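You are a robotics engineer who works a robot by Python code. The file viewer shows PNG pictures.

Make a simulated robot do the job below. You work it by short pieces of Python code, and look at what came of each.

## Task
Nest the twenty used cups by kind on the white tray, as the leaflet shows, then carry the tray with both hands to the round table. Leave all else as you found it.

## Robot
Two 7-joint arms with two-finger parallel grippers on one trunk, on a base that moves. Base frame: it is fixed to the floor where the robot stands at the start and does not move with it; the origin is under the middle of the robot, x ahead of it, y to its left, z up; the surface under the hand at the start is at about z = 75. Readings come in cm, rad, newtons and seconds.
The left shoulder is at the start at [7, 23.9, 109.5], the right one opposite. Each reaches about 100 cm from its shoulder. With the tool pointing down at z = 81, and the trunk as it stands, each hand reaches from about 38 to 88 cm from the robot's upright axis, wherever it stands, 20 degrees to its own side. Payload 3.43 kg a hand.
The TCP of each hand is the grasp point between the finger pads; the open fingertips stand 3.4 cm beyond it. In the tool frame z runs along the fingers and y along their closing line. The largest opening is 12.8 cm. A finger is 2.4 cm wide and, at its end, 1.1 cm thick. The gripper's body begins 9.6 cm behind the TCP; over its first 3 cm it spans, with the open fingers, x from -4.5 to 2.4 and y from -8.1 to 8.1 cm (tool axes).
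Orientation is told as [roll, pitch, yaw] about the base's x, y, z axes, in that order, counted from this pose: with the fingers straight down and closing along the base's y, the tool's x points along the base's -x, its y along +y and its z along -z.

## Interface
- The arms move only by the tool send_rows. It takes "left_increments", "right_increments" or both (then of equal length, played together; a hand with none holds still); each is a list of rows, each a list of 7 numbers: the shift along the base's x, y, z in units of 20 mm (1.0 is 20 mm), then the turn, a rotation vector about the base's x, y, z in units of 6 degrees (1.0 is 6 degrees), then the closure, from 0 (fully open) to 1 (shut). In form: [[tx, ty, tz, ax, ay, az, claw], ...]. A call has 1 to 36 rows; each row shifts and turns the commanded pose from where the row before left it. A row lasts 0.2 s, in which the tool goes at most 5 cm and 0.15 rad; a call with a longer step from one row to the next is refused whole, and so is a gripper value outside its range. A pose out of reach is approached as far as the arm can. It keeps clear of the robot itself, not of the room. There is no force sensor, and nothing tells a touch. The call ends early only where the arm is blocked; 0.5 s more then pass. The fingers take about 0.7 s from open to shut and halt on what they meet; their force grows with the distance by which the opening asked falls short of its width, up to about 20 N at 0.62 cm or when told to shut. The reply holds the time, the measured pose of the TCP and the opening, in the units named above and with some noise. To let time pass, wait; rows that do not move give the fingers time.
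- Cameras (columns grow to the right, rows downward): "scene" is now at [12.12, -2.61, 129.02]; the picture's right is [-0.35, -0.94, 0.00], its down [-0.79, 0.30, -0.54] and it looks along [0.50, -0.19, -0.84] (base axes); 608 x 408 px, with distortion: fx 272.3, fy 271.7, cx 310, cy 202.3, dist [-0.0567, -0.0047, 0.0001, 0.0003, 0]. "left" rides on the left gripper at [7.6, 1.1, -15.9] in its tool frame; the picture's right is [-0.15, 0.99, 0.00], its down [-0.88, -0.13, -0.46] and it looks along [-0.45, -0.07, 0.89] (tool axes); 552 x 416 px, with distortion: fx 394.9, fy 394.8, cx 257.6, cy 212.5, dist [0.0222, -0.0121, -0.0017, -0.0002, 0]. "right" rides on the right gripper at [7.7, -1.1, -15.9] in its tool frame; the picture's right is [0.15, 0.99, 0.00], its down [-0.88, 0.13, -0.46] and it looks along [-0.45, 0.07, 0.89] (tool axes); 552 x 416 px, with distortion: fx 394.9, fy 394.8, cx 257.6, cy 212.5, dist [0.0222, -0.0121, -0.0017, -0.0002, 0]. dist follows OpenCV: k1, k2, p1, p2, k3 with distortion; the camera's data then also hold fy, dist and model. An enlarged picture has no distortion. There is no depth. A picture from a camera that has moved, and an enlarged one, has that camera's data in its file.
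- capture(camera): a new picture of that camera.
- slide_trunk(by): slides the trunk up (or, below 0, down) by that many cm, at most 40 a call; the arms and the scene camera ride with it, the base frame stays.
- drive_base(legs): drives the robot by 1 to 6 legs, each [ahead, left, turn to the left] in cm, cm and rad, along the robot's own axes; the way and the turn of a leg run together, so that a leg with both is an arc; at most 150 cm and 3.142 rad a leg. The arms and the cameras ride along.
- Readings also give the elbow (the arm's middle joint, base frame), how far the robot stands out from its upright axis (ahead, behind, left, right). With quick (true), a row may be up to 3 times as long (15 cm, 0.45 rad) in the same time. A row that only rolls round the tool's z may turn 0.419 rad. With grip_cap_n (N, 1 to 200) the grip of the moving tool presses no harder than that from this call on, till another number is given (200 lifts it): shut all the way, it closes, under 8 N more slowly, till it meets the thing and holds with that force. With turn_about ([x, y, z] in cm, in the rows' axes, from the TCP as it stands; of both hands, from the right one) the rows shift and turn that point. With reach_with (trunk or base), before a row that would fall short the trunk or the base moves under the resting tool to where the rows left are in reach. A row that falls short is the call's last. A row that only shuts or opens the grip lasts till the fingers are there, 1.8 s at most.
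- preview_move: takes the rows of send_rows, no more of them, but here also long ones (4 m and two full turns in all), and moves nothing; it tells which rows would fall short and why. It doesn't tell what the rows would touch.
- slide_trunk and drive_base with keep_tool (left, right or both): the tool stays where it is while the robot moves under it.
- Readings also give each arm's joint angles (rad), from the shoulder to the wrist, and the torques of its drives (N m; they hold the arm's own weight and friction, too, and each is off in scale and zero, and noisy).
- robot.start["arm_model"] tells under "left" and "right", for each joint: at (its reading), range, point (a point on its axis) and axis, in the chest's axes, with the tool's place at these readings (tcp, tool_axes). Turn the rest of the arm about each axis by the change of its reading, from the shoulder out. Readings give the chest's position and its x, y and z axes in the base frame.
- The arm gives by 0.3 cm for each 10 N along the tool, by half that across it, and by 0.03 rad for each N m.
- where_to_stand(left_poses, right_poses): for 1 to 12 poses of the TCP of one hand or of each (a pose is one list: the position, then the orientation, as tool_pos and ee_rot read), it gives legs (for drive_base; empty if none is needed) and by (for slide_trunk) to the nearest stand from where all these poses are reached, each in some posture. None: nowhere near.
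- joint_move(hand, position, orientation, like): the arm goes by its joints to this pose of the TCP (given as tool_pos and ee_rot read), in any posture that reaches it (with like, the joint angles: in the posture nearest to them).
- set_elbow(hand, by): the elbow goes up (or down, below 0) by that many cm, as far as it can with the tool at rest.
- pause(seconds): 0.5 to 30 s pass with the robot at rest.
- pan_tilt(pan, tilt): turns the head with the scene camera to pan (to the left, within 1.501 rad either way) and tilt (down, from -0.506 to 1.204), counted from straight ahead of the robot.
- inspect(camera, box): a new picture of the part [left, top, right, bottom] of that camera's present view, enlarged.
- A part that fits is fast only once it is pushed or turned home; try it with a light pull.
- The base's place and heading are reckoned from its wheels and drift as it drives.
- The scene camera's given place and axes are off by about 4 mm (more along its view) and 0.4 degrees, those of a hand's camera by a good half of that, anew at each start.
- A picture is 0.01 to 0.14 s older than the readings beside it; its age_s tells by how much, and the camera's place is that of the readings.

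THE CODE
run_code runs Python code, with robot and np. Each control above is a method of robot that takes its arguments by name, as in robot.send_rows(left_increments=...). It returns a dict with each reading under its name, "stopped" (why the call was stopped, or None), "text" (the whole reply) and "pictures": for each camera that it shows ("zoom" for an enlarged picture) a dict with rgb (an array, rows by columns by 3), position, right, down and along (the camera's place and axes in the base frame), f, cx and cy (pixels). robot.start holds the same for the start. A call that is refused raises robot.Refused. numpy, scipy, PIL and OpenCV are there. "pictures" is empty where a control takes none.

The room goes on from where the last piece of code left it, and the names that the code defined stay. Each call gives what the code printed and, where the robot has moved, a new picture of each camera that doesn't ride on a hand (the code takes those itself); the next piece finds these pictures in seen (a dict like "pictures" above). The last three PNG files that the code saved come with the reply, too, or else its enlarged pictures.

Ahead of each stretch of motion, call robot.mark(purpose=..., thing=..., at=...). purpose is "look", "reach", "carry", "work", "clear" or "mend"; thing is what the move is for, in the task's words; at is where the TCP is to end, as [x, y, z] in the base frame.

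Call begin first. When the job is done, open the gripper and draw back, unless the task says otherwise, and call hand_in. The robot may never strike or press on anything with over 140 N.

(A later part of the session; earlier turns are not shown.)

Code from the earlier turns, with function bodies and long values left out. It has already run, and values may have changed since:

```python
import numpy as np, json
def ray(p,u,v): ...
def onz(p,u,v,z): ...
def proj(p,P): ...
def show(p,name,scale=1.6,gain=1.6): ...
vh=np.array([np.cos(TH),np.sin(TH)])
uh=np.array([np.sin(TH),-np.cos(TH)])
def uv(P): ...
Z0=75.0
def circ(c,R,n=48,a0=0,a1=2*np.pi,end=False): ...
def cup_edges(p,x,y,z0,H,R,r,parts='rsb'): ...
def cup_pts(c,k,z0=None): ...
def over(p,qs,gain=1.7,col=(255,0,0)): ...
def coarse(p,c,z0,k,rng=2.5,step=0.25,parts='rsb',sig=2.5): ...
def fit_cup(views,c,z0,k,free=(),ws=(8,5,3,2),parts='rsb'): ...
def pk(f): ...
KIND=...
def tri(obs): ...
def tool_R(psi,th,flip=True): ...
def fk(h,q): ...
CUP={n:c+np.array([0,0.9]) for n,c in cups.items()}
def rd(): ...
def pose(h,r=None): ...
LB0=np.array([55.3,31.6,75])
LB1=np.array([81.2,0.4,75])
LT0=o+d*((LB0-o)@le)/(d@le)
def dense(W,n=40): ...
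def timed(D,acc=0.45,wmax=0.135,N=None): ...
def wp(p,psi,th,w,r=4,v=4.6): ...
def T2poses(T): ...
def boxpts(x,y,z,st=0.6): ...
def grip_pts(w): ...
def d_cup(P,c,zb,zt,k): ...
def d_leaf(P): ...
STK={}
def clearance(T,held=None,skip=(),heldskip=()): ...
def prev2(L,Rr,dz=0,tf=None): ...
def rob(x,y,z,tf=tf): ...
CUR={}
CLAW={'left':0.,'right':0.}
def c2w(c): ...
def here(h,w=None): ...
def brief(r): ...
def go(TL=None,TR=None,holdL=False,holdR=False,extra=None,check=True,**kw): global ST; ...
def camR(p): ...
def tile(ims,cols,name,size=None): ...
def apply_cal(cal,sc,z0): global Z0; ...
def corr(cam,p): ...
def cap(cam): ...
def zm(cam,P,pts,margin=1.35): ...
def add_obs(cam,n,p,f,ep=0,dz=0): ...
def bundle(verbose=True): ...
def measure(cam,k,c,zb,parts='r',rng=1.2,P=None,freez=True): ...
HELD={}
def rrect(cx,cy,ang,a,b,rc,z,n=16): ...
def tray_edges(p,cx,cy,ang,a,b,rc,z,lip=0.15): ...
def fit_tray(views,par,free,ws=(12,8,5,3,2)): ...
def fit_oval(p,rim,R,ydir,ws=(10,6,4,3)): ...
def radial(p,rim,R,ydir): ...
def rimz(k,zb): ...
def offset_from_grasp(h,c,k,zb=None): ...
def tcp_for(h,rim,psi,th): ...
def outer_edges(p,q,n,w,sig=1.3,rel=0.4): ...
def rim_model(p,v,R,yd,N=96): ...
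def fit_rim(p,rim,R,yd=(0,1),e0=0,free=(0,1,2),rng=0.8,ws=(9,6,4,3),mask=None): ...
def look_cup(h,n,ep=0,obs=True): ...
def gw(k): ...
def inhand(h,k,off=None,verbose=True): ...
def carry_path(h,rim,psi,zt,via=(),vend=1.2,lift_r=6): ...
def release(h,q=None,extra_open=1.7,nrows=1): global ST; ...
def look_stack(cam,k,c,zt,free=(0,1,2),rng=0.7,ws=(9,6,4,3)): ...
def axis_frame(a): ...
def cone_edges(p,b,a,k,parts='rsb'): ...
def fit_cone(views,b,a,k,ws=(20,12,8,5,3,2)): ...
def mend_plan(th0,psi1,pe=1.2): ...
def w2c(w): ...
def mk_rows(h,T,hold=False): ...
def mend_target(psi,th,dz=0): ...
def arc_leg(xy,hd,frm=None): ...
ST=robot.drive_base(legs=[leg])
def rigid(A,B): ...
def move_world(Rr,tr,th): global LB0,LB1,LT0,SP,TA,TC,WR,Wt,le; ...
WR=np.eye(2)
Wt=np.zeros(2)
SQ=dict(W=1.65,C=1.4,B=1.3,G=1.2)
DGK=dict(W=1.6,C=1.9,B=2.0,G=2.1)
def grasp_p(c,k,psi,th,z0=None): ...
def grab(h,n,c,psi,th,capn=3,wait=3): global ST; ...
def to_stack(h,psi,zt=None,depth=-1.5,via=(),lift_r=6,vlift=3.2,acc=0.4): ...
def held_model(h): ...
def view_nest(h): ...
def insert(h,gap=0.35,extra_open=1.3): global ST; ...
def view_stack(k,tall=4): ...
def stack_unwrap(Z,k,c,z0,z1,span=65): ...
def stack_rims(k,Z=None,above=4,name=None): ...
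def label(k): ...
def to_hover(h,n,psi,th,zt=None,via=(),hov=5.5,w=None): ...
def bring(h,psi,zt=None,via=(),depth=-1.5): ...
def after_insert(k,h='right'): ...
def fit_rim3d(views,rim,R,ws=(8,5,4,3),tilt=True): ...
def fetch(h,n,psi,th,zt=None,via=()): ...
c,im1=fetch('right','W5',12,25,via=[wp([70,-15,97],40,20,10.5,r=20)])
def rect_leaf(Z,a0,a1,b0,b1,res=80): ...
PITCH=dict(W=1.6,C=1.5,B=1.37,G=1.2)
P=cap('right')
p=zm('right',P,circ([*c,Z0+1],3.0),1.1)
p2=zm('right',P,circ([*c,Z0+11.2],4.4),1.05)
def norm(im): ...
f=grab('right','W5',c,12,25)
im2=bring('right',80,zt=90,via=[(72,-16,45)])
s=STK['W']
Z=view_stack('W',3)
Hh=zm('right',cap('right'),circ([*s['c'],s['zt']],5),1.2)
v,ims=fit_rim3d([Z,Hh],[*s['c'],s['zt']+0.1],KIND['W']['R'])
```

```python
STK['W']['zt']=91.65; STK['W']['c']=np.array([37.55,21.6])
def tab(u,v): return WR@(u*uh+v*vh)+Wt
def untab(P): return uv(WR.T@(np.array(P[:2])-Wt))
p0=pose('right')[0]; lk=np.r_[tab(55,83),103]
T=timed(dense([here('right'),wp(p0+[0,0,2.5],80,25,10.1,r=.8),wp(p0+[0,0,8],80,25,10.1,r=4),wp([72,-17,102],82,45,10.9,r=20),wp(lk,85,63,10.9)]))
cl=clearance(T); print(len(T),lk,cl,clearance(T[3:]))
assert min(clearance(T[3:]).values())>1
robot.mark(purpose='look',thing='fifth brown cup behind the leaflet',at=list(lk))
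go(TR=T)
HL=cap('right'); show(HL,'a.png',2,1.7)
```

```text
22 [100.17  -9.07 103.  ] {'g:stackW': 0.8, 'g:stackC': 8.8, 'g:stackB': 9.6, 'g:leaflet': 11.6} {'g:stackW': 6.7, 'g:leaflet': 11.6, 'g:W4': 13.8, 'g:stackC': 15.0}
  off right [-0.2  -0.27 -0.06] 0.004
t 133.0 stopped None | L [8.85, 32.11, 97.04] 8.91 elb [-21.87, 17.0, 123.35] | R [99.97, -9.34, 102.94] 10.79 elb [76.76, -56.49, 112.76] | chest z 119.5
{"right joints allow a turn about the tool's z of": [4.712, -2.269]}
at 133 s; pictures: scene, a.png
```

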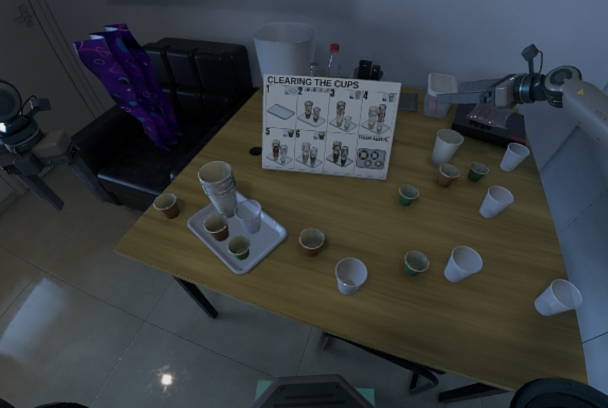

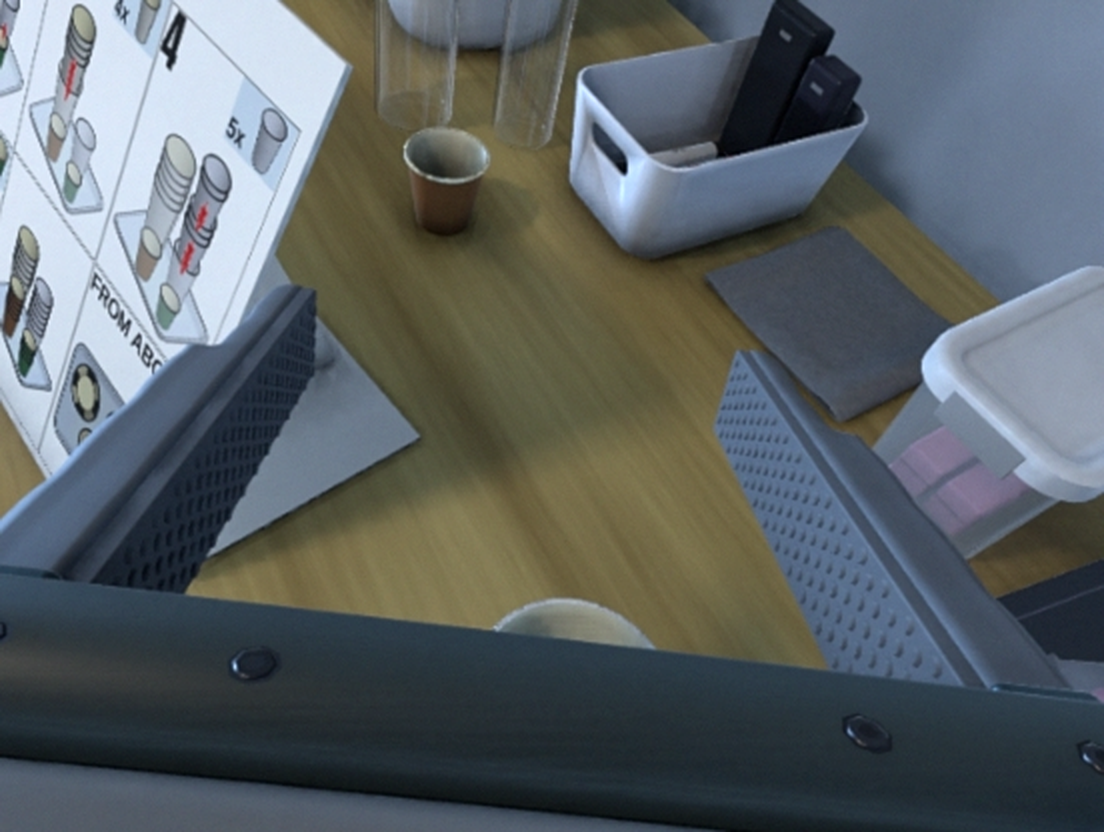

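```python
c0=onz(HL,447/2,153/2,Z0+6)[:2]; p=zm('right',HL,cup_pts(c0,KIND['B']),1.5)
c1,_=coarse(p,c0,Z0,KIND['B'],2,.15); f=fit_cup([p],c1,Z0,KIND['B']); B5=np.array([f['x'],f['y']]); print('B5',B5,untab(B5),f['inl'])
ZB5=corr('right',robot.inspect(camera='right',box=[150,0,450,160])['pictures']['zoom'])
tile([over(p,cup_edges(p,**pk(f))[0]),np.clip(ZB5['rgb']*1.7,0,255).astype(np.uint8)],2,'a.png',(828,624))
for n,(q,z) in dict(bot1=((414,110),Z0),bot2=((524,130),Z0),bask_near=((645,259),Z0),bask_left=((572,185),Z0),bask_far=((805,212),Z0),leafbase=((420,438),Z0),leafbase2=((215,555),Z0),bin=((470,50),Z0),cloth1=((706,274),Z0),cloth2=((838,421),Z0),box=((965,555),Z0),game=((1000,598),Z0+3.5)).items():
    Pq=onz(HL,q[0]/2,q[1]/2,z); print(n,Pq,untab(Pq))
LT1=LT0+LB1-LB0
print('leaflet',[untab(x) for x in (LB0,LB1,LT0,LT1)],LT1,proj(HL,LT1)*2,proj(HL,LB1)*2)
S7=cap('scene')
print('leaflet top right',tri([(HL,351/2,67/2),(S7,401.5,83)]))
for n,q in dict(cap1=(314.5,65.5),cap2=(335,46)).items():
    o,d=ray(S7,*q)
    for bn,bq in dict(b1=(414,110),b2=(524,130)).items():
        Pq=onz(HL,bq[0]/2,bq[1]/2,Z0); s=((Pq[:2]-o[:2])@d[:2])/(d[:2]@d[:2]); print(n,bn,(o+s*d),np.linalg.norm((o+s*d)[:2]-Pq[:2]).round(1))
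for q in ((583,70),(670,170),(868,112)):
    print([ (z,untab(onz(HL,q[0]/2,q[1]/2,z)).round(1).tolist()) for z in (83,85,87)])
```

```text
B5 [98.26 30.97] [ 18.76 100.11] 0.9
bot1 [95.16 45.17 74.93] [  4.77 104.05]
bot2 [105.17  44.03  74.93] [ 10.47 112.35]
bask_near [114.73  28.32  74.93] [ 28.83 113.41]
bask_left [109.2   36.84  74.93] [ 18.71 112.53]
bask_far [130.27  36.37  74.93] [ 29.02 130.91]
leafbase [97.64  9.32 74.93] [37.58 89.4 ]
leafbase2 [86.7   0.44 74.93] [40.28 75.57]
bin [100.03  56.31  74.93] [ -2.79 113.58]
cloth1 [119.67  27.2   74.93] [ 32.14 117.25]
cloth2 [127.19  13.12  74.93] [ 48.1  117.27]
box [133.1    2.87  74.93] [ 59.93 117.68]
game [131.32  -1.68  78.43] [ 63.11 113.97]
leaflet [array([-0.37, 63.69]), array([39.53, 70.93]), array([-2.64, 76.17]), array([37.26, 83.41])] [ 92.21   6.79 102.46] [[283.27  23.57]] [[123.37 575.99]]
leaflet top right [ 94.43   6.42 101.39]
cap1 b1 [95.56 44.78 94.18] 0.5
cap1 b2 [99.88 49.21 91.56] 7.4
cap2 b1 [100.47  39.21 101.64] 8.0
cap2 b2 [105.49  43.68  99.26] 0.5
[(83, [15.0, 114.0]), (85, [17.8, 111.8]), (87, [20.6, 109.5])]
[(83, [28.2, 113.4]), (85, [30.2, 111.2]), (87, [32.3, 109.0])]
[(83, [27.4, 134.7]), (85, [29.5, 131.3]), (87, [31.6, 127.8])]
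at 133 s; pictures: a.png
```

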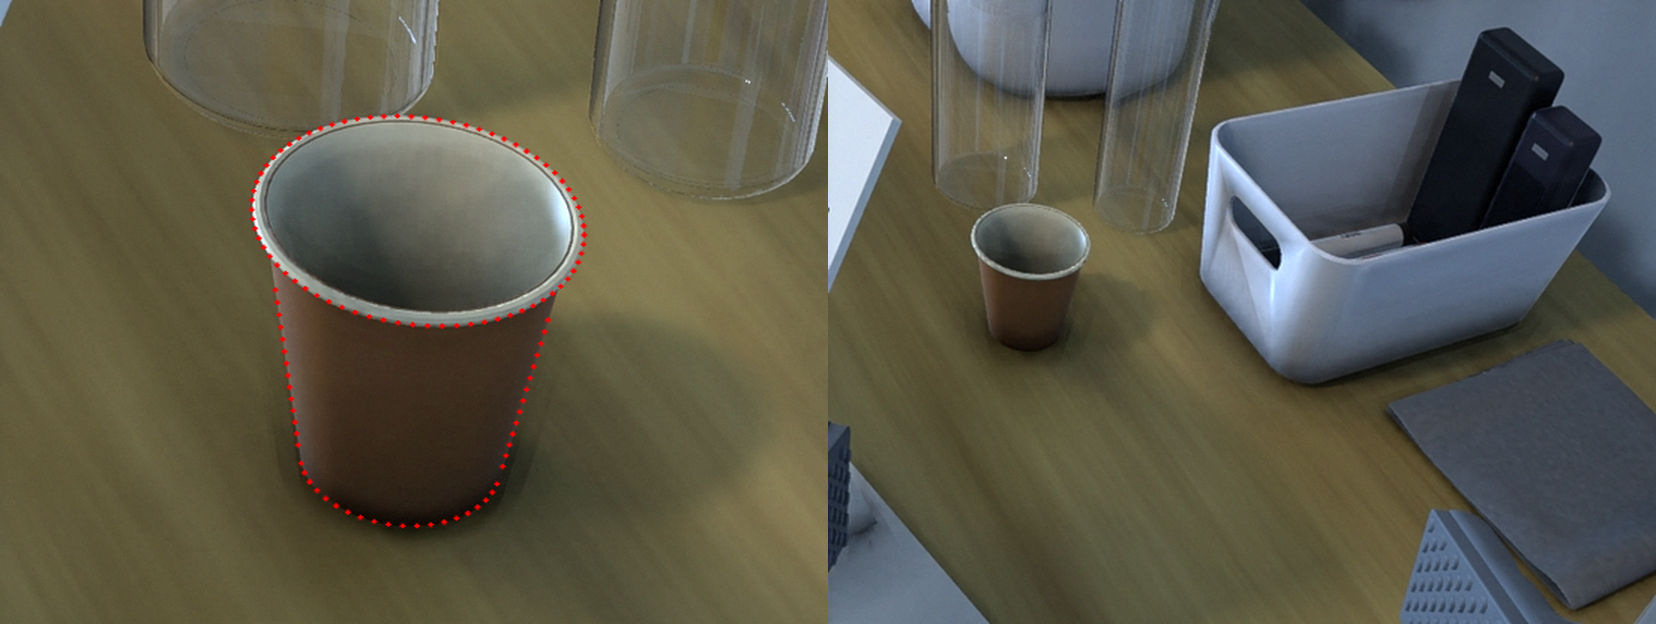

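```python
CUP['B5']=B5
LT1=np.array([94.43,6.42,101.5]); LT0=LT1-(LB1-LB0)
OBST=dict(bot1=(np.array([95.3,45.0]),3.7,94.8),bot2=(np.array([105.3,43.9]),3.1,100.0))
g=grasp_p(CUP['W4'],'W',30,25); hv=g+[0,0,5.5]
T=timed(dense([here('right'),wp(hv+[0,0,3],35,30,10.9,r=3),wp(hv,30,25,10.9)])); cl=clearance(T); print(len(T),cl); assert min(cl.values())>1
robot.mark(purpose='reach',thing=label('W'),at=list(g))
go(TR=T)
c,inl,im1=look_cup('right','W4',ep=1); assert inl>0.6 and np.linalg.norm(c-CUP['W4'])<0.9
f=grab('right','W4',c,30,25); assert f['inl']>0.6
im2=bring('right',80,zt=90,via=[(75,-17,50)])
tile([im1,f['im'],im2],3,'a.png')
```

```text
12 {'g:W4': 3.5, 'g:G4': 10.4, 'g:B4': 11.6, 'g:leaflet': 11.7}
  off right [0.08 0.16 0.2 ] 0.004
t 135.6 stopped None | L [8.84, 32.15, 97.01] 8.91 elb [-21.87, 17.0, 123.35] | R [103.75, -10.6, 93.18] 10.79 elb [76.78, -44.45, 118.02] | chest z 119.46
{"right joints allow a turn about the tool's z of": [2.443, -3.665]}
W4 free z [ 0.05 -0.02] -0.05 1.0 fixed z [ 0.05 -0.01] 1.0
t 139.2 stopped None | L [8.82, 32.14, 97.01] 8.91 elb [-21.87, 17.0, 123.35] | R [103.68, -10.77, 87.54] 7.72 elb [76.36, -43.88, 115.46] | chest z 119.46
{"right joints allow a turn about the tool's z of": [2.443, -3.665]}
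right in hand free [-0.02  0.05  1.95] at given z [0.09 0.03 1.71] expected [0.01 0.   1.67] inl 1.0 width 7.72
28 {'cup:stackW': 1.4, 'cup:B4': 4.1, 'g:G4': 6.5, 'cup:G4': 6.6}
  off right [-0.04 -0.08 -0.25] 0.005
t 145.8 stopped None | L [8.75, 32.24, 97.08] 8.91 elb [-21.96, 16.61, 123.3] | R [37.39, 20.82, 105.51] 7.53 elb [56.35, -15.96, 126.1] | chest z 119.27
{"right joints allow a turn about the tool's z of": [2.094, -3.84]}
  bottom offset in picture (cm) [0.05 0.23] inl 1.0 width 7.53
at 146 s; pictures: scene, a.png
```

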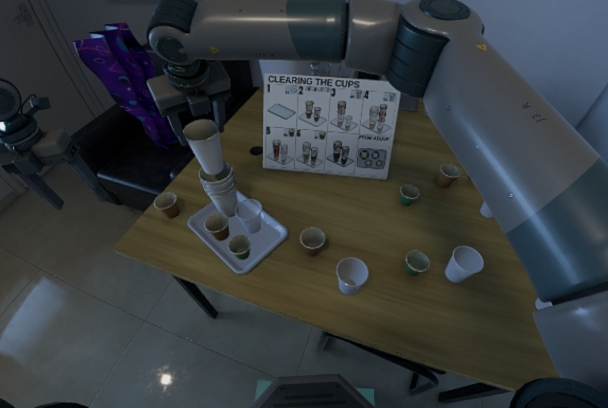

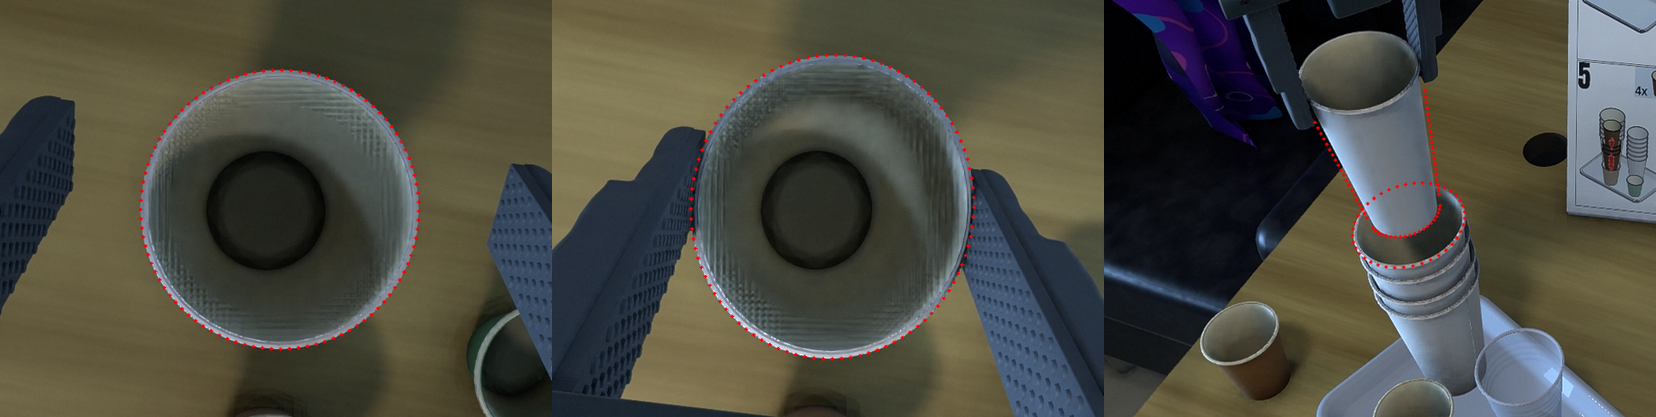

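```python
def lower_in(h,gap):
    k=HELD[h][0]; s=STK[k]; psi,th=CUR[h]; R=tool_R(psi,th); low=3.4*np.cos(np.radians(th))+1.2*abs(np.sin(np.radians(th)))
    q=np.array([*s['c'],0])-R@HELD[h][1]; q[2]=s['zt']+gap+low; p0=pose(h)[0]; w=c2w(CLAW[h]); W=[here(h)]
    if p0[2]-q[2]>5.5: W+=[wp([*q[:2],p0[2]-2.5],psi,th,w,r=1.5,v=3),wp(q+[0,0,2.5],psi,th,w,r=1,v=3)]
    T=timed(dense(W+[wp(q+[0,0,1.2],psi,th,w,r=.4,v=1.2),wp(q,psi,th,w,v=0.5)]))
    cl=clearance(T,HELD[h],skip=('stack'+k,)); assert min(cl.values())>0.4,cl
    go(**{'TL' if h=='left' else 'TR':T}); print('  err',pose(h)[0]-q,ST[h+'_joint torques']); return q
print(ST['right_joint torques'])
robot.mark(purpose='work',thing='white cups pressed home',at=[37.4,20.7,94.8])
q=lower_in('right',-0.45)
Z=view_stack('W',4); zs,imu=stack_rims('W',Z,3.5); show(Z,'a.png',2,1.8)
```

```text
[22.01, 4.81, 10.41, -0.57, -0.31, 0.0, -0.24]
  off right [0.06 0.07 0.42] 0.007
t 147.4 stopped None | L [8.74, 32.2, 97.12] 8.91 elb [-21.82, 16.65, 123.16] | R [37.49, 20.97, 95.21] 7.53 elb [56.84, -15.62, 120.54] | chest z 119.56
{"right joints allow a turn about the tool's z of": [2.443, -4.014]}
  err [0.06 0.07 0.42] [20.39, 2.44, 8.31, 0.24, -0.13, 0.15, -0.28]
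W rim tops [(np.float64(86.3), 0.69), (np.float64(87.8), 0.75), (np.float64(89.94), 0.76), (np.float64(91.44), 0.71), (np.float64(93.88), 1.0)]
at 147 s; pictures: scene, a.png
```

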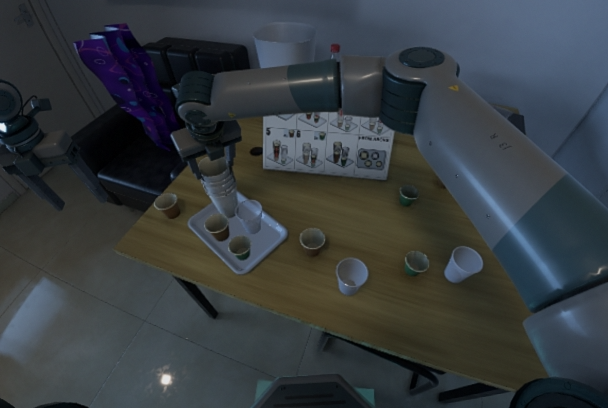

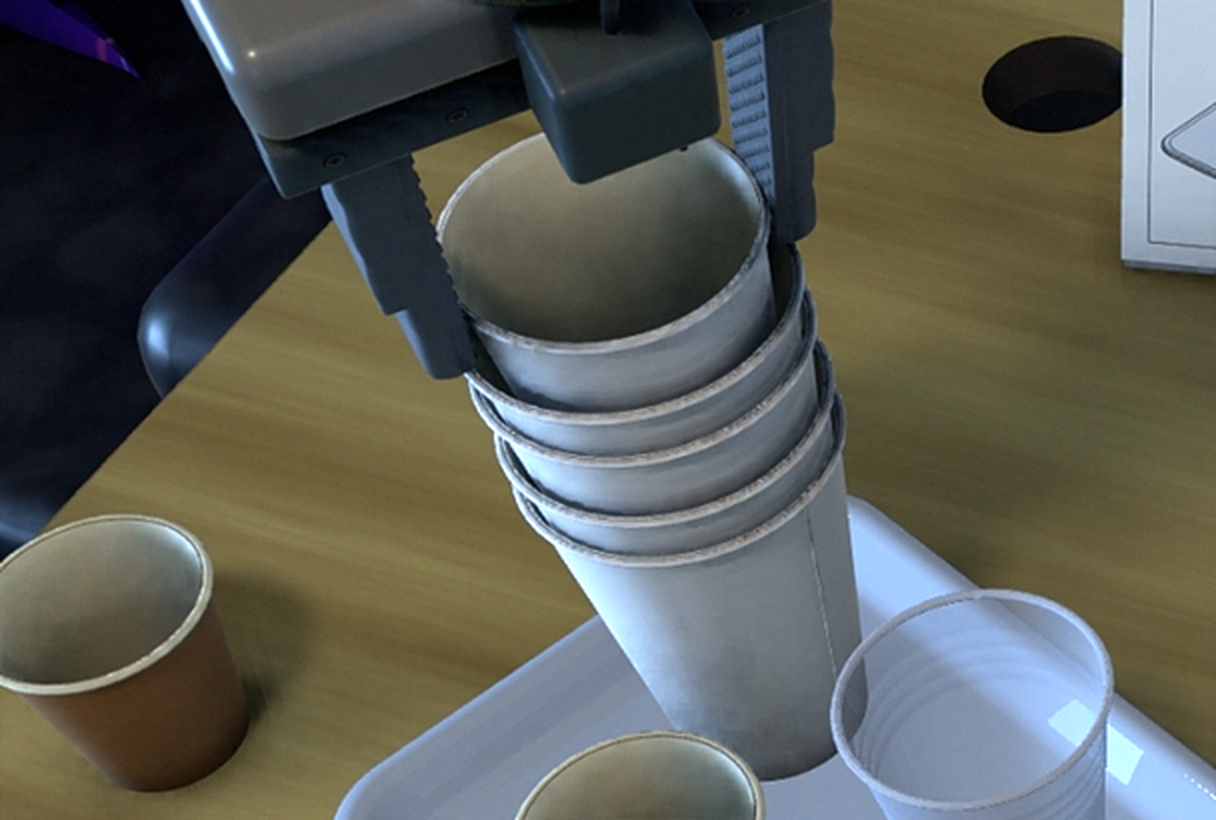

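```python
cw=w2c(2*KIND['W']['R']+1.6)
ST=robot.send_rows(right_increments=[[0,0,0.36,0,0,0,CLAW['right']],[0,0,0,0,0,0,CLAW['right']],[0,0,0,0,0,0,cw],[0,0,0,0,0,0,cw]]); CLAW['right']=cw; HELD.pop('right'); brief(ST)
im0,cs,inl=after_insert('W'); Z=view_stack('W',3); show(Z,'a.png',2,1.8)
```

```text
t 148.5 stopped None | L [8.76, 32.26, 97.07] 8.91 elb [-21.82, 16.65, 123.16] | R [37.23, 21.06, 95.47] 10.11 elb [56.64, -15.14, 121.15] | chest z 119.53
{"right joints allow a turn about the tool's z of": [2.443, -4.014]}
W rim tops [(np.float64(86.34), 0.54), (np.float64(87.82), 0.57), (np.float64(89.98), 0.61), (np.float64(91.46), 0.62), (np.float64(93.16), 1.0)]
   expected [86.47 88.07 89.67 91.27 92.87]
   top rim by scene camera, shift [-0.1 -0.3] 0.59
at 149 s; pictures: scene, a.png
```

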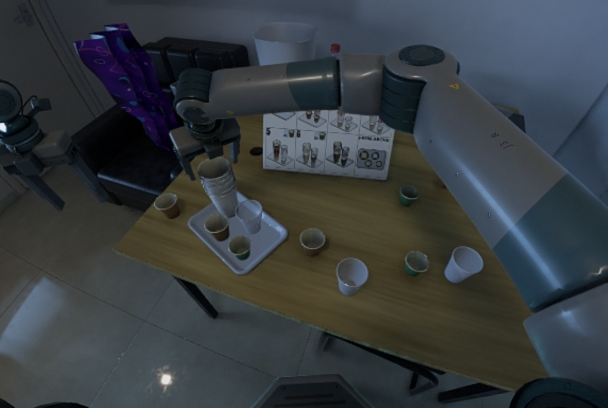

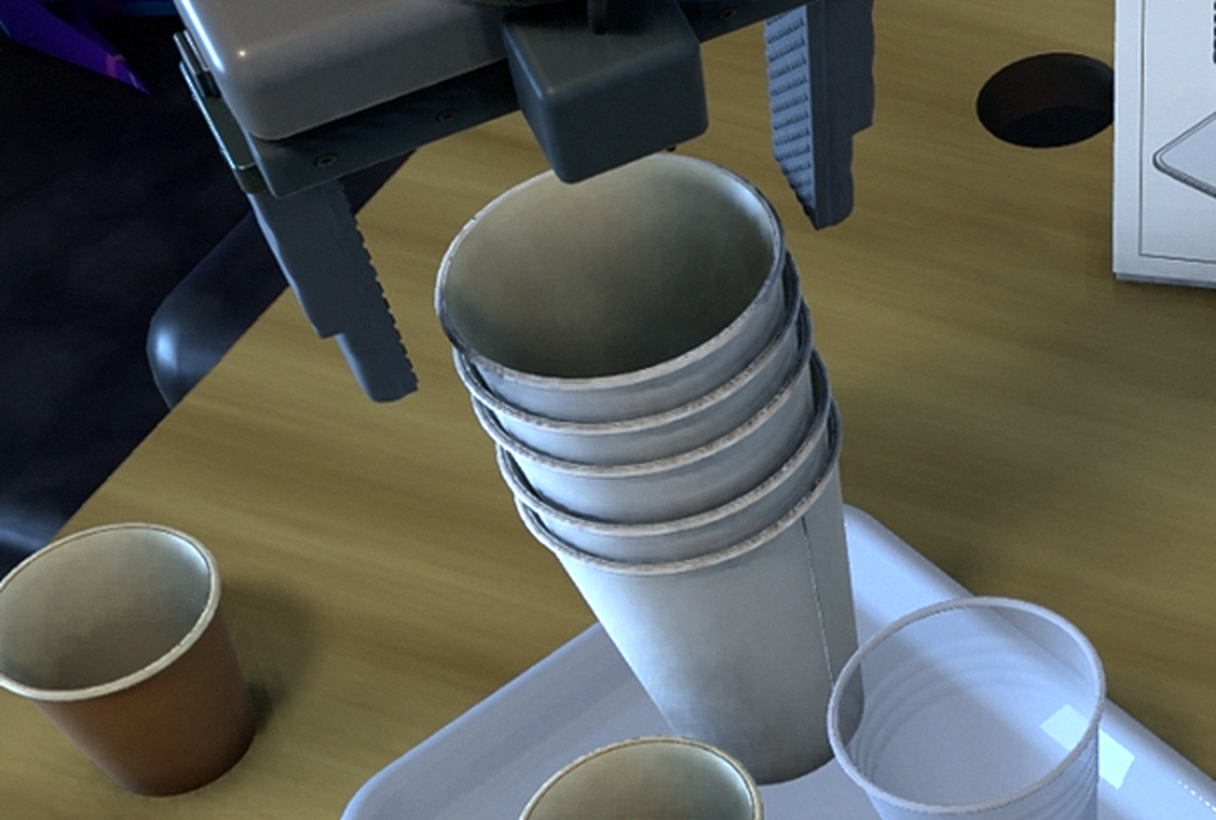

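```python
PITCH['W']=1.5
s=STK['W']; s['zt']=93.05; s['c']=np.array([37.5,21.5])
def axis_pose(c,zc,ztcp,psi,th):
    z=tool_R(psi,th)[:,2]; t=(zc-ztcp)/z[2]; return np.r_[c-z[:2]*t,ztcp]
zt_=87.9+0.55+3.56
q0=axis_pose(s['c'],90.9,zt_,80,10)
T=timed(dense([here('right'),wp(q0,80,10,10.1,v=1.5)])); print(len(T),clearance(T))
robot.mark(purpose='mend',thing='third white cup not home',at=list(q0))
cw=w2c(2*KIND['W']['R']-1.3)
rows=mk_rows('right',T)+[[0,0,0,0,0,0,cw]]*4
ST=robot.send_rows(right_increments=rows,grip_cap_n=4); CLAW['right']=cw; CUR['right']=[80,10]; brief(ST)
HELD['right']=('W',np.zeros(3))
q1=axis_pose(s['c'],90.9+1.2,zt_+1.2,94,10)
T=timed(dense([here('right'),wp(q0+[0,0,0.8],81,10,7,r=.3,v=.6),wp(q1,94,10,7,v=.6)]),wmax=0.09); print(len(T))
go(TR=T)
Z=view_stack('W',4); zs,imu=stack_rims('W',Z,3.5); show(Z,'a.png',2,1.8)
```

```text
6 {'g:stackW': 0.6, 'g:stackC': 7.2, 'g:stackB': 7.6, 'g:B3': 11.4}
t 152.4 stopped None | L [8.76, 32.25, 97.07] 8.91 elb [-21.82, 16.65, 123.16] | R [37.57, 21.3, 92.19] 8.27 elb [51.94, -13.3, 118.79] | chest z 119.53
{"right joints allow a turn about the tool's z of": [2.269, -3.665]}
6
t 153.7 stopped None | L [8.76, 32.25, 97.07] 8.91 elb [-21.82, 16.65, 123.16] | R [37.63, 21.26, 93.14] 8.27 elb [53.0, -13.45, 119.02] | chest z 119.53
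{"right joints allow a turn about the tool's z of": [2.443, -3.491]}
W rim tops [(np.float64(87.46), 0.56), (np.float64(88.96), 0.57), (np.float64(91.14), 0.6), (np.float64(92.62), 0.66), (np.float64(94.32), 1.0)]
at 154 s; pictures: scene, a.png
```

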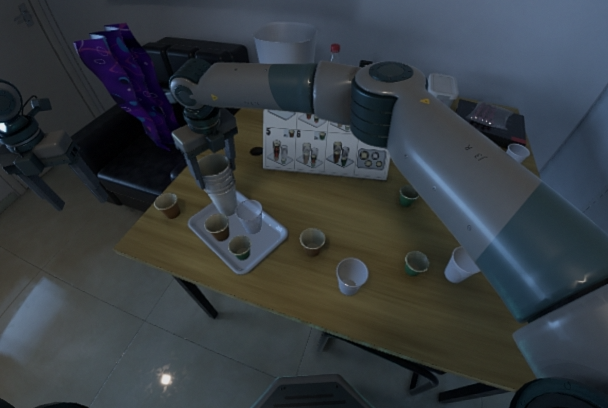

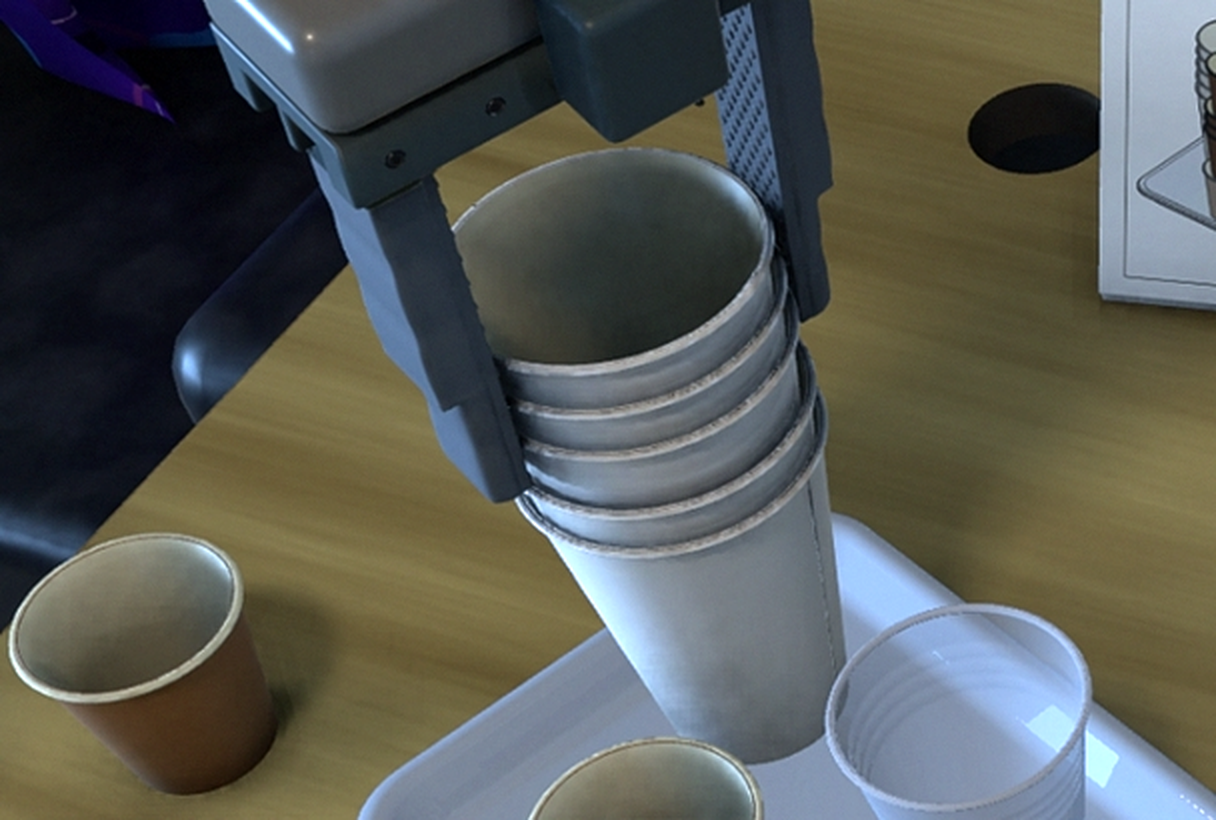

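```python
p0=pose('right')[0]; qd=np.r_[p0[:2],92.15]
T=timed(dense([here('right'),wp(qd,94,10,7,v=.5)])); cw=w2c(2*KIND['W']['R']+1.6)
robot.mark(purpose='clear',thing='white stack',at=list(qd))
rows=mk_rows('right',T)+[[0,0,0,0,0,0,CLAW['right']]]+[[0,0,0,0,0,0,cw]]*2
ST=robot.send_rows(right_increments=rows); CLAW['right']=cw; HELD.pop('right'); brief(ST)
s=STK['W']; Z=view_stack('W',3); zs,imu=stack_rims('W',Z,3); Hh=zm('right',cap('right'),circ([*s['c'],s['zt']],5),1.2)
v,ims=fit_rim3d([Z,Hh],[*s['c'],s['zt']-0.1],KIND['W']['R']); print(v[:3],np.degrees(v[3:]))
c,zt,inl,im=look_stack('right','C',STK['C']['c'],STK['C']['zt']) if False else (0,0,0,0)
tile(ims,2,'a.png',(912,615))
```

```text
t 155.0 stopped None | L [8.76, 32.25, 97.07] 8.91 elb [-21.82, 16.65, 123.16] | R [37.59, 21.18, 92.12] 10.04 elb [52.58, -13.5, 118.28] | chest z 119.53
{"right joints allow a turn about the tool's z of": [2.443, -3.491]}
W rim tops [(np.float64(86.5), 0.51), (np.float64(87.98), 0.57), (np.float64(90.18), 0.55), (np.float64(91.66), 0.63), (np.float64(93.36), 1.0)]
[37.48 21.57 93.18] [-0.09 -0.85]
at 155 s; pictures: scene, a.png
```

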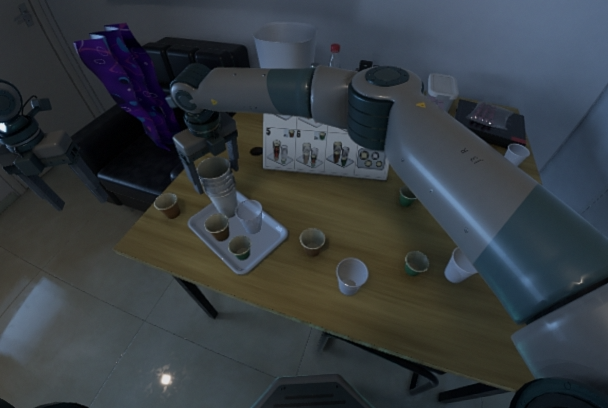

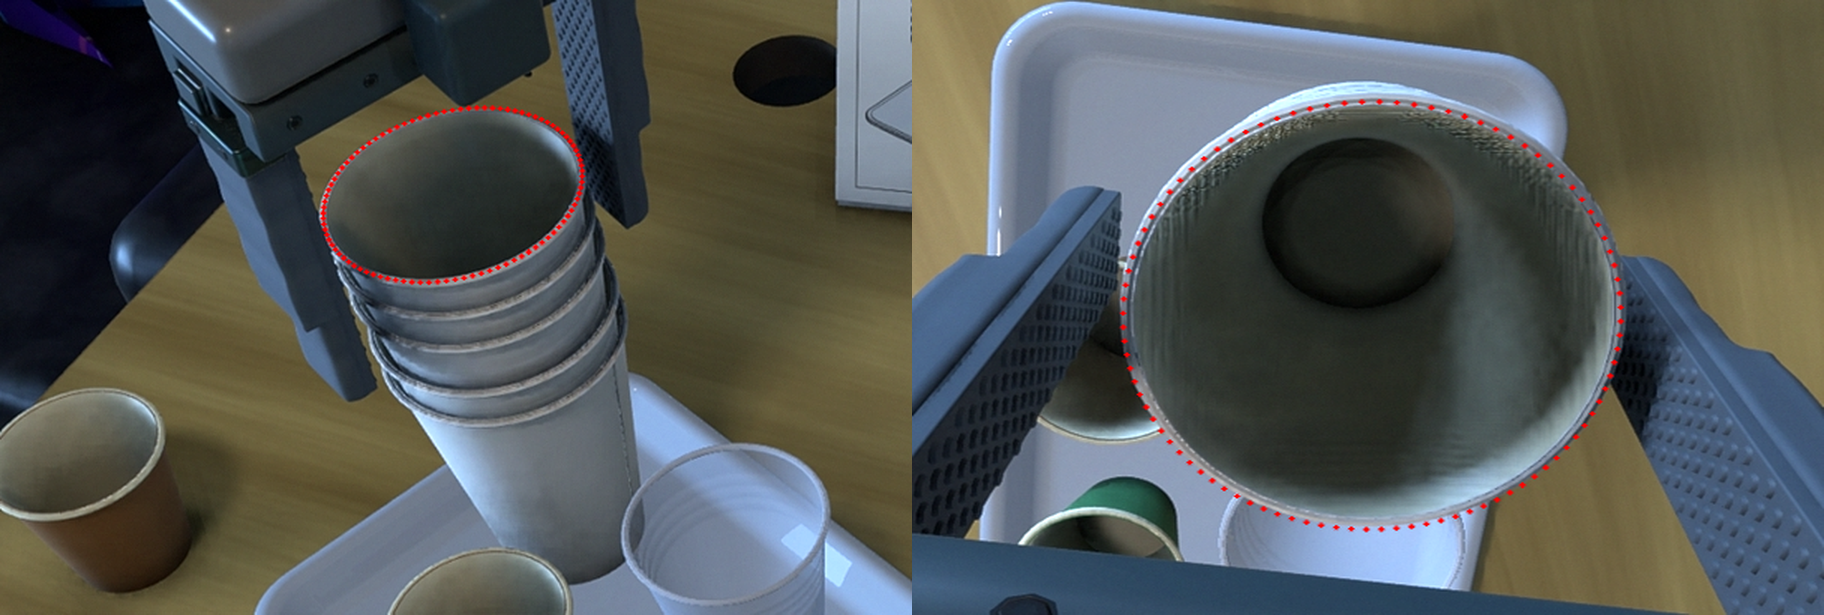

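```python
STK['W']['c']=np.array([37.5,21.57]); STK['W']['zt']=93.25
DGK.update(C=2.1,B=2.15,G=2.2); PITCH.update(C=1.42,B=1.28,G=1.12)
def to_hover(h,n,psi,th,zt=None,via=(),hov=5.5,w=None,up=7):
    k=n[0]; p=grasp_p(CUP[n],k,psi,th); p0=pose(h)[0]; w=w or 2*KIND[k]['R']+2.4
    hv=p+[0,0,hov]; zt=max(zt or 0,hv[2]+0.5); w0=c2w(CLAW[h])
    W=[here(h),wp([*p0[:2],p0[2]+up-4.5],*CUR[h],w0,r=0.8),wp([*p0[:2],max(zt,p0[2]+up)],*CUR[h],w0,r=4)]+list(via)+[wp([*hv[:2],zt+1.5],psi,th,w,r=6),wp(hv,psi,th,w)]
    return timed(dense(W))
def fetch(h,n,psi,th,zt=None,via=(),up=7):
    k=n[0]; T=to_hover(h,n,psi,th,zt,via,up=up); cl=clearance(T); cl2=clearance(T[4:]); print(len(T),cl); assert min(cl.values())>0.25 and min(cl2.values())>0.8,cl2
    robot.mark(purpose='reach',thing=label(k),at=[round(float(x),1) for x in grasp_p(CUP[n],k,psi,th)])
    go(**{'TL' if h=='left' else 'TR':T})
    c,inl,im=look_cup(h,n,ep=1); assert inl>0.6 and np.linalg.norm(c-CUP[n])<0.9
    return c,im
c,im1=fetch('right','C1',75,0,zt=92,up=9)
cS,zt,inl,im2=look_stack('scene','C',STK['C']['c'],STK['C']['zt'],free=(0,1))
tile([im1,im2],2,'a.png')
```

```text
15 {'g:stackW': 0.7, 'g:C1': 4.3, 'g:stackB': 7.4, 'g:stackC': 8.2}
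t 158.9 stopped None | L [8.75, 32.25, 97.06] 8.91 elb [-21.79, 16.71, 123.62] | R [45.9, -18.63, 90.7] 9.72 elb [74.35, -36.38, 119.26] | chest z 119.8
{"right joints allow a turn about the tool's z of": [1.571, -4.363]}
C1 free z [-0.15  0.06] 0.06 0.96 fixed z [-0.15  0.04] 0.97
scene stack C [39.21 11.65] shift [0.01 0.05] top 83.5 expected 83.5 inl 0.79
at 159 s; pictures: scene, a.png
```

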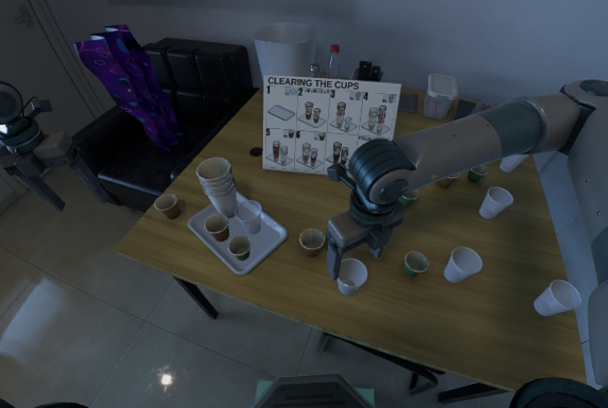

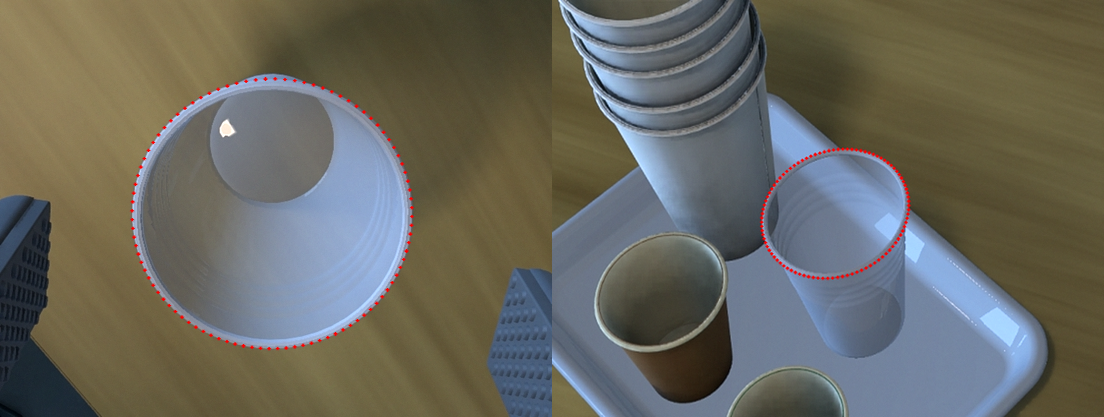

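```python
SQ['C']=1.25
f=grab('right','C1',c,75,0,capn=2.8,wait=2); assert f['inl']>0.5
im2=bring('right',80,depth=-1.0)
tile([f['im'],im2,np.clip(cap('right')['rgb']*1.5,0,255).astype(np.uint8)],3,'a.png')
```

```text
t 161.7 stopped None | L [8.75, 32.25, 97.07] 8.91 elb [-21.79, 16.71, 123.62] | R [45.62, -18.58, 85.3] 6.65 elb [74.36, -36.29, 114.75] | chest z 119.8
{"right joints allow a turn about the tool's z of": [1.745, -4.538]}
right in hand free [-0.07  0.01  2.2 ] at given z [-0.09  0.01  2.24] expected [0.02 0.   2.24] inl 0.98 width 6.65
15 {'cup:stackC': 0.9, 'cup:stackW': 2.4, 'g:stackW': 4.1, 'cup:stackB': 4.8}
t 165.0 stopped None | L [8.78, 32.23, 97.09] 8.91 elb [-21.96, 16.5, 123.24] | R [39.29, 11.6, 94.72] 6.65 elb [58.56, -16.41, 121.24] | chest z 119.55
{"right joints allow a turn about the tool's z of": [2.094, -3.84]}
  bottom offset in picture (cm) [-0.04 -0.14] inl 0.98 width 6.65
at 165 s; pictures: scene, a.png
```

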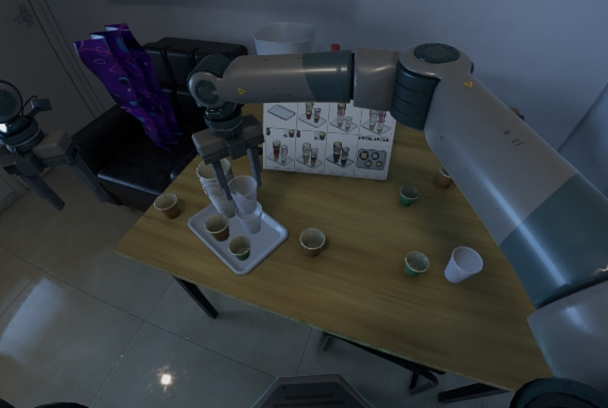

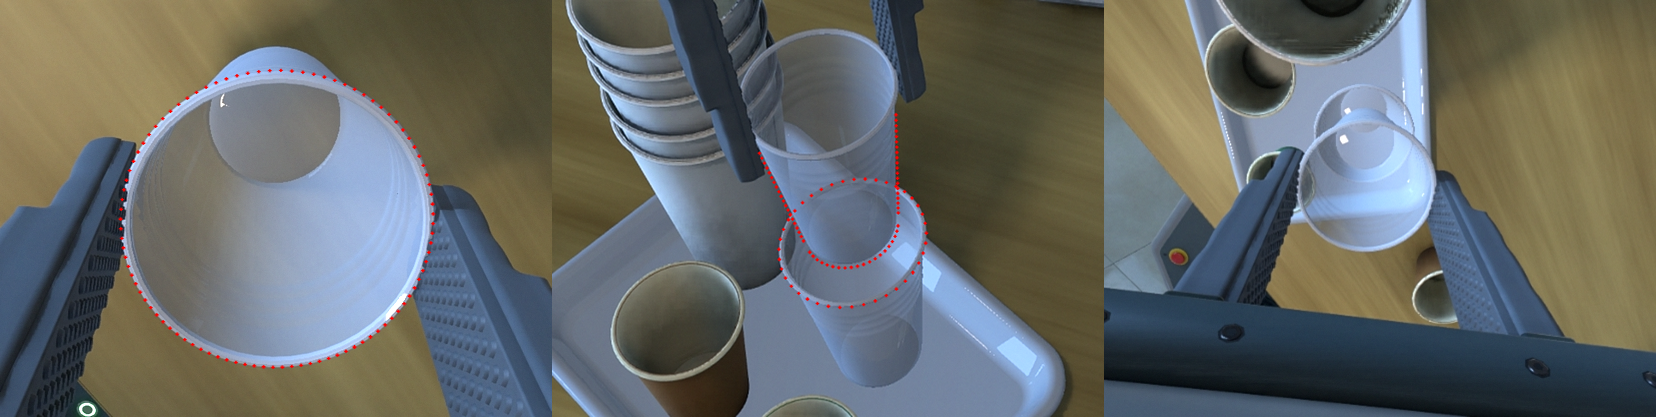

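```python
insert('right',gap=0.35,extra_open=1.6); im0,cs,inl=after_insert('C')
s=STK['C']; Z=view_stack('C',3)
c2,zt,inl,im=look_stack('right','C',s['c'],s['zt'])
tile([im0,im],2,'a.png',(912,615))
```

```text
t 166.6 stopped None | L [8.75, 32.25, 97.07] 8.91 elb [-21.96, 16.5, 123.24] | R [39.17, 11.8, 87.33] 8.75 elb [57.73, -16.29, 116.5] | chest z 119.55
{"right joints allow a turn about the tool's z of": [2.094, -3.84]}
  err [-0.03  0.22  0.08] held rim was 1.62 above
C rim tops [(np.float64(82.83), 0.46), (np.float64(83.61), 1.0), (np.float64(84.25), 0.32), (np.float64(85.03), 0.93)]
   expected [83.5  84.92]
   top rim by scene camera, shift [-0.02  0.09] 0.92
right stack C [39.19 11.83] shift [-0.01  0.23] top 85.18 expected 84.92 inl 0.57
at 167 s; pictures: scene, a.png
```

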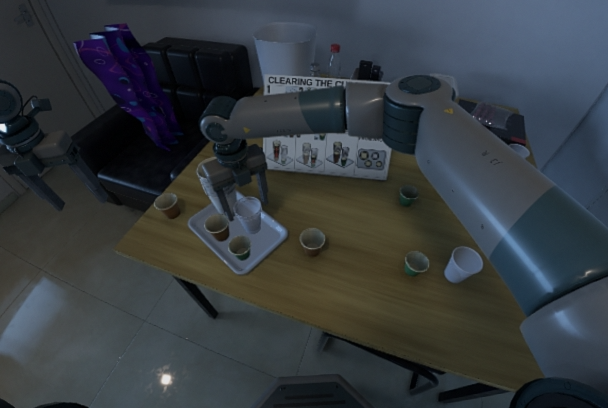

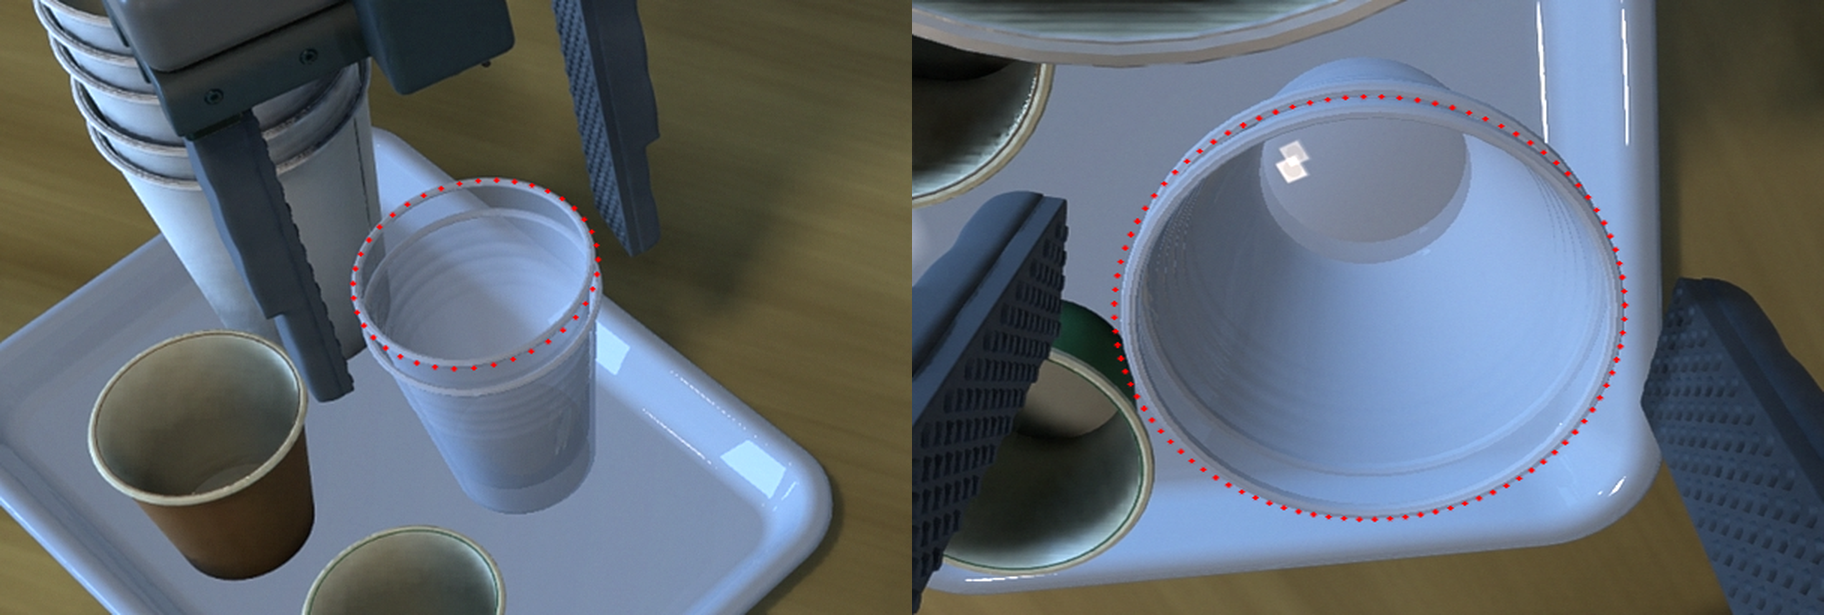

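```python
def bring(h,psi,zt=None,via=(),depth=-1.0):
    k=HELD[h][0]; T,q=to_stack(h,psi,zt,depth=depth,via=via); cl=clearance(T,HELD[h]); print(len(T),cl); assert min(cl.values())>0.6
    robot.mark(purpose='carry',thing=label(k),at=[round(float(x),1) for x in q-[0,0,KIND[k]['H']-depth-1.7]])
    go(**{'TL' if h=='left' else 'TR':T})
    Z,im=view_nest(h); o,f=inhand(h,k,HELD[h][1]); wd=ST[h+'_width']
    ok=wd>gw(k)+0.12 and f['inl']>0.35 and abs(o[0]-HELD[h][1][0])<0.45
    return im,f['im'],ok
def cycle(h,n,psi,th,psi2,via1=(),via2=(),zt1=None,zt2=None,capn=2.8,gap=0.35,up=7):
    k=n[0]; ims=[]
    try:
        c,im=fetch(h,n,psi,th,zt=zt1,via=via1,up=up); ims.append(im)
        f=grab(h,n,c,psi,th,capn=capn,wait=2); ims.append(f['im']); assert f['inl']>0.5
        im,im2,ok=bring(h,psi2,zt=zt2,via=via2); ims+=[im,im2]; assert ok,'check the held cup'
        insert(h,gap=gap,extra_open=1.5); im0,cs,inl=after_insert(k); ims.append(im0)
        if inl>0.7 and np.linalg.norm(cs-STK[k]['c'])<0.5: STK[k]['c']=(STK[k]['c']+cs)/2
    finally:
        if ims: tile(ims,3,'a.png',(552,416))
STK['C']['c']=np.array([39.19,11.68])
cycle('right','C3',40,0,80,zt1=93)
```

```text
18 {'g:stackC': 0.8, 'g:stackB': 2.7, 'g:stackW': 4.0, 'g:C3': 4.3}
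  off right [ 0.01 -0.34 -0.06] 0.003
t 171.5 stopped None | L [8.9, 32.16, 97.04] 8.91 elb [-22.03, 16.87, 123.27] | R [67.89, -35.84, 90.6] 9.47 elb [74.3, -69.01, 119.35] | chest z 119.43
{"right joints allow a turn about the tool's z of": [1.745, -4.014]}
C3 free z [-0.28  0.19] 0.1 0.93 fixed z [-0.31  0.16] 0.96
t 174.4 stopped None | L [8.9, 32.16, 97.04] 8.91 elb [-22.03, 16.87, 123.27] | R [67.5, -35.11, 85.24] 6.66 elb [74.94, -67.09, 117.81] | chest z 119.42
{"right joints allow a turn about the tool's z of": [1.745, -4.189]}
right in hand free [-0.34 -0.01  2.07] at given z [-0.38  0.    2.18] expected [-0.1   0.    2.18] inl 0.82 width 6.66
21 {'cup:stackC': 0.9, 'cup:stackW': 2.4, 'g:G1': 3.3, 'g:stackW': 3.9}
  off right [-0.09 -0.23 -0.01] 0.005
t 179.7 stopped None | L [8.78, 32.15, 97.06] 8.91 elb [-21.79, 16.75, 122.95] | R [39.12, 11.54, 96.22] 6.65 elb [58.47, -16.61, 122.02] | chest z 119.19
{"right joints allow a turn about the tool's z of": [2.094, -3.84]}
right in hand free [-0.01 -0.19  2.27] at given z [ 0.03 -0.2   2.18] expected [-0.1   0.    2.18] inl 0.85 width 6.65
t 181.4 stopped None | L [8.78, 32.15, 97.06] 8.91 elb [-21.79, 16.75, 122.95] | R [39.13, 11.86, 88.53] 8.67 elb [57.7, -16.42, 117.32] | chest z 119.19
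{"right joints allow a turn about the tool's z of": [2.094, -3.84]}
  err [-0.08  0.09 -0.14] held rim was 1.68 above
C rim tops [(np.float64(82.75), 0.2), (np.float64(83.65), 1.0), (np.float64(84.95), 0.87), (np.float64(85.57), 0.24), (np.float64(86.37), 0.73)]
   expected [83.5  84.92 86.34]
   top rim by scene camera, shift [-0.04  0.02] 0.94
at 181 s; pictures: scene, a.png
```

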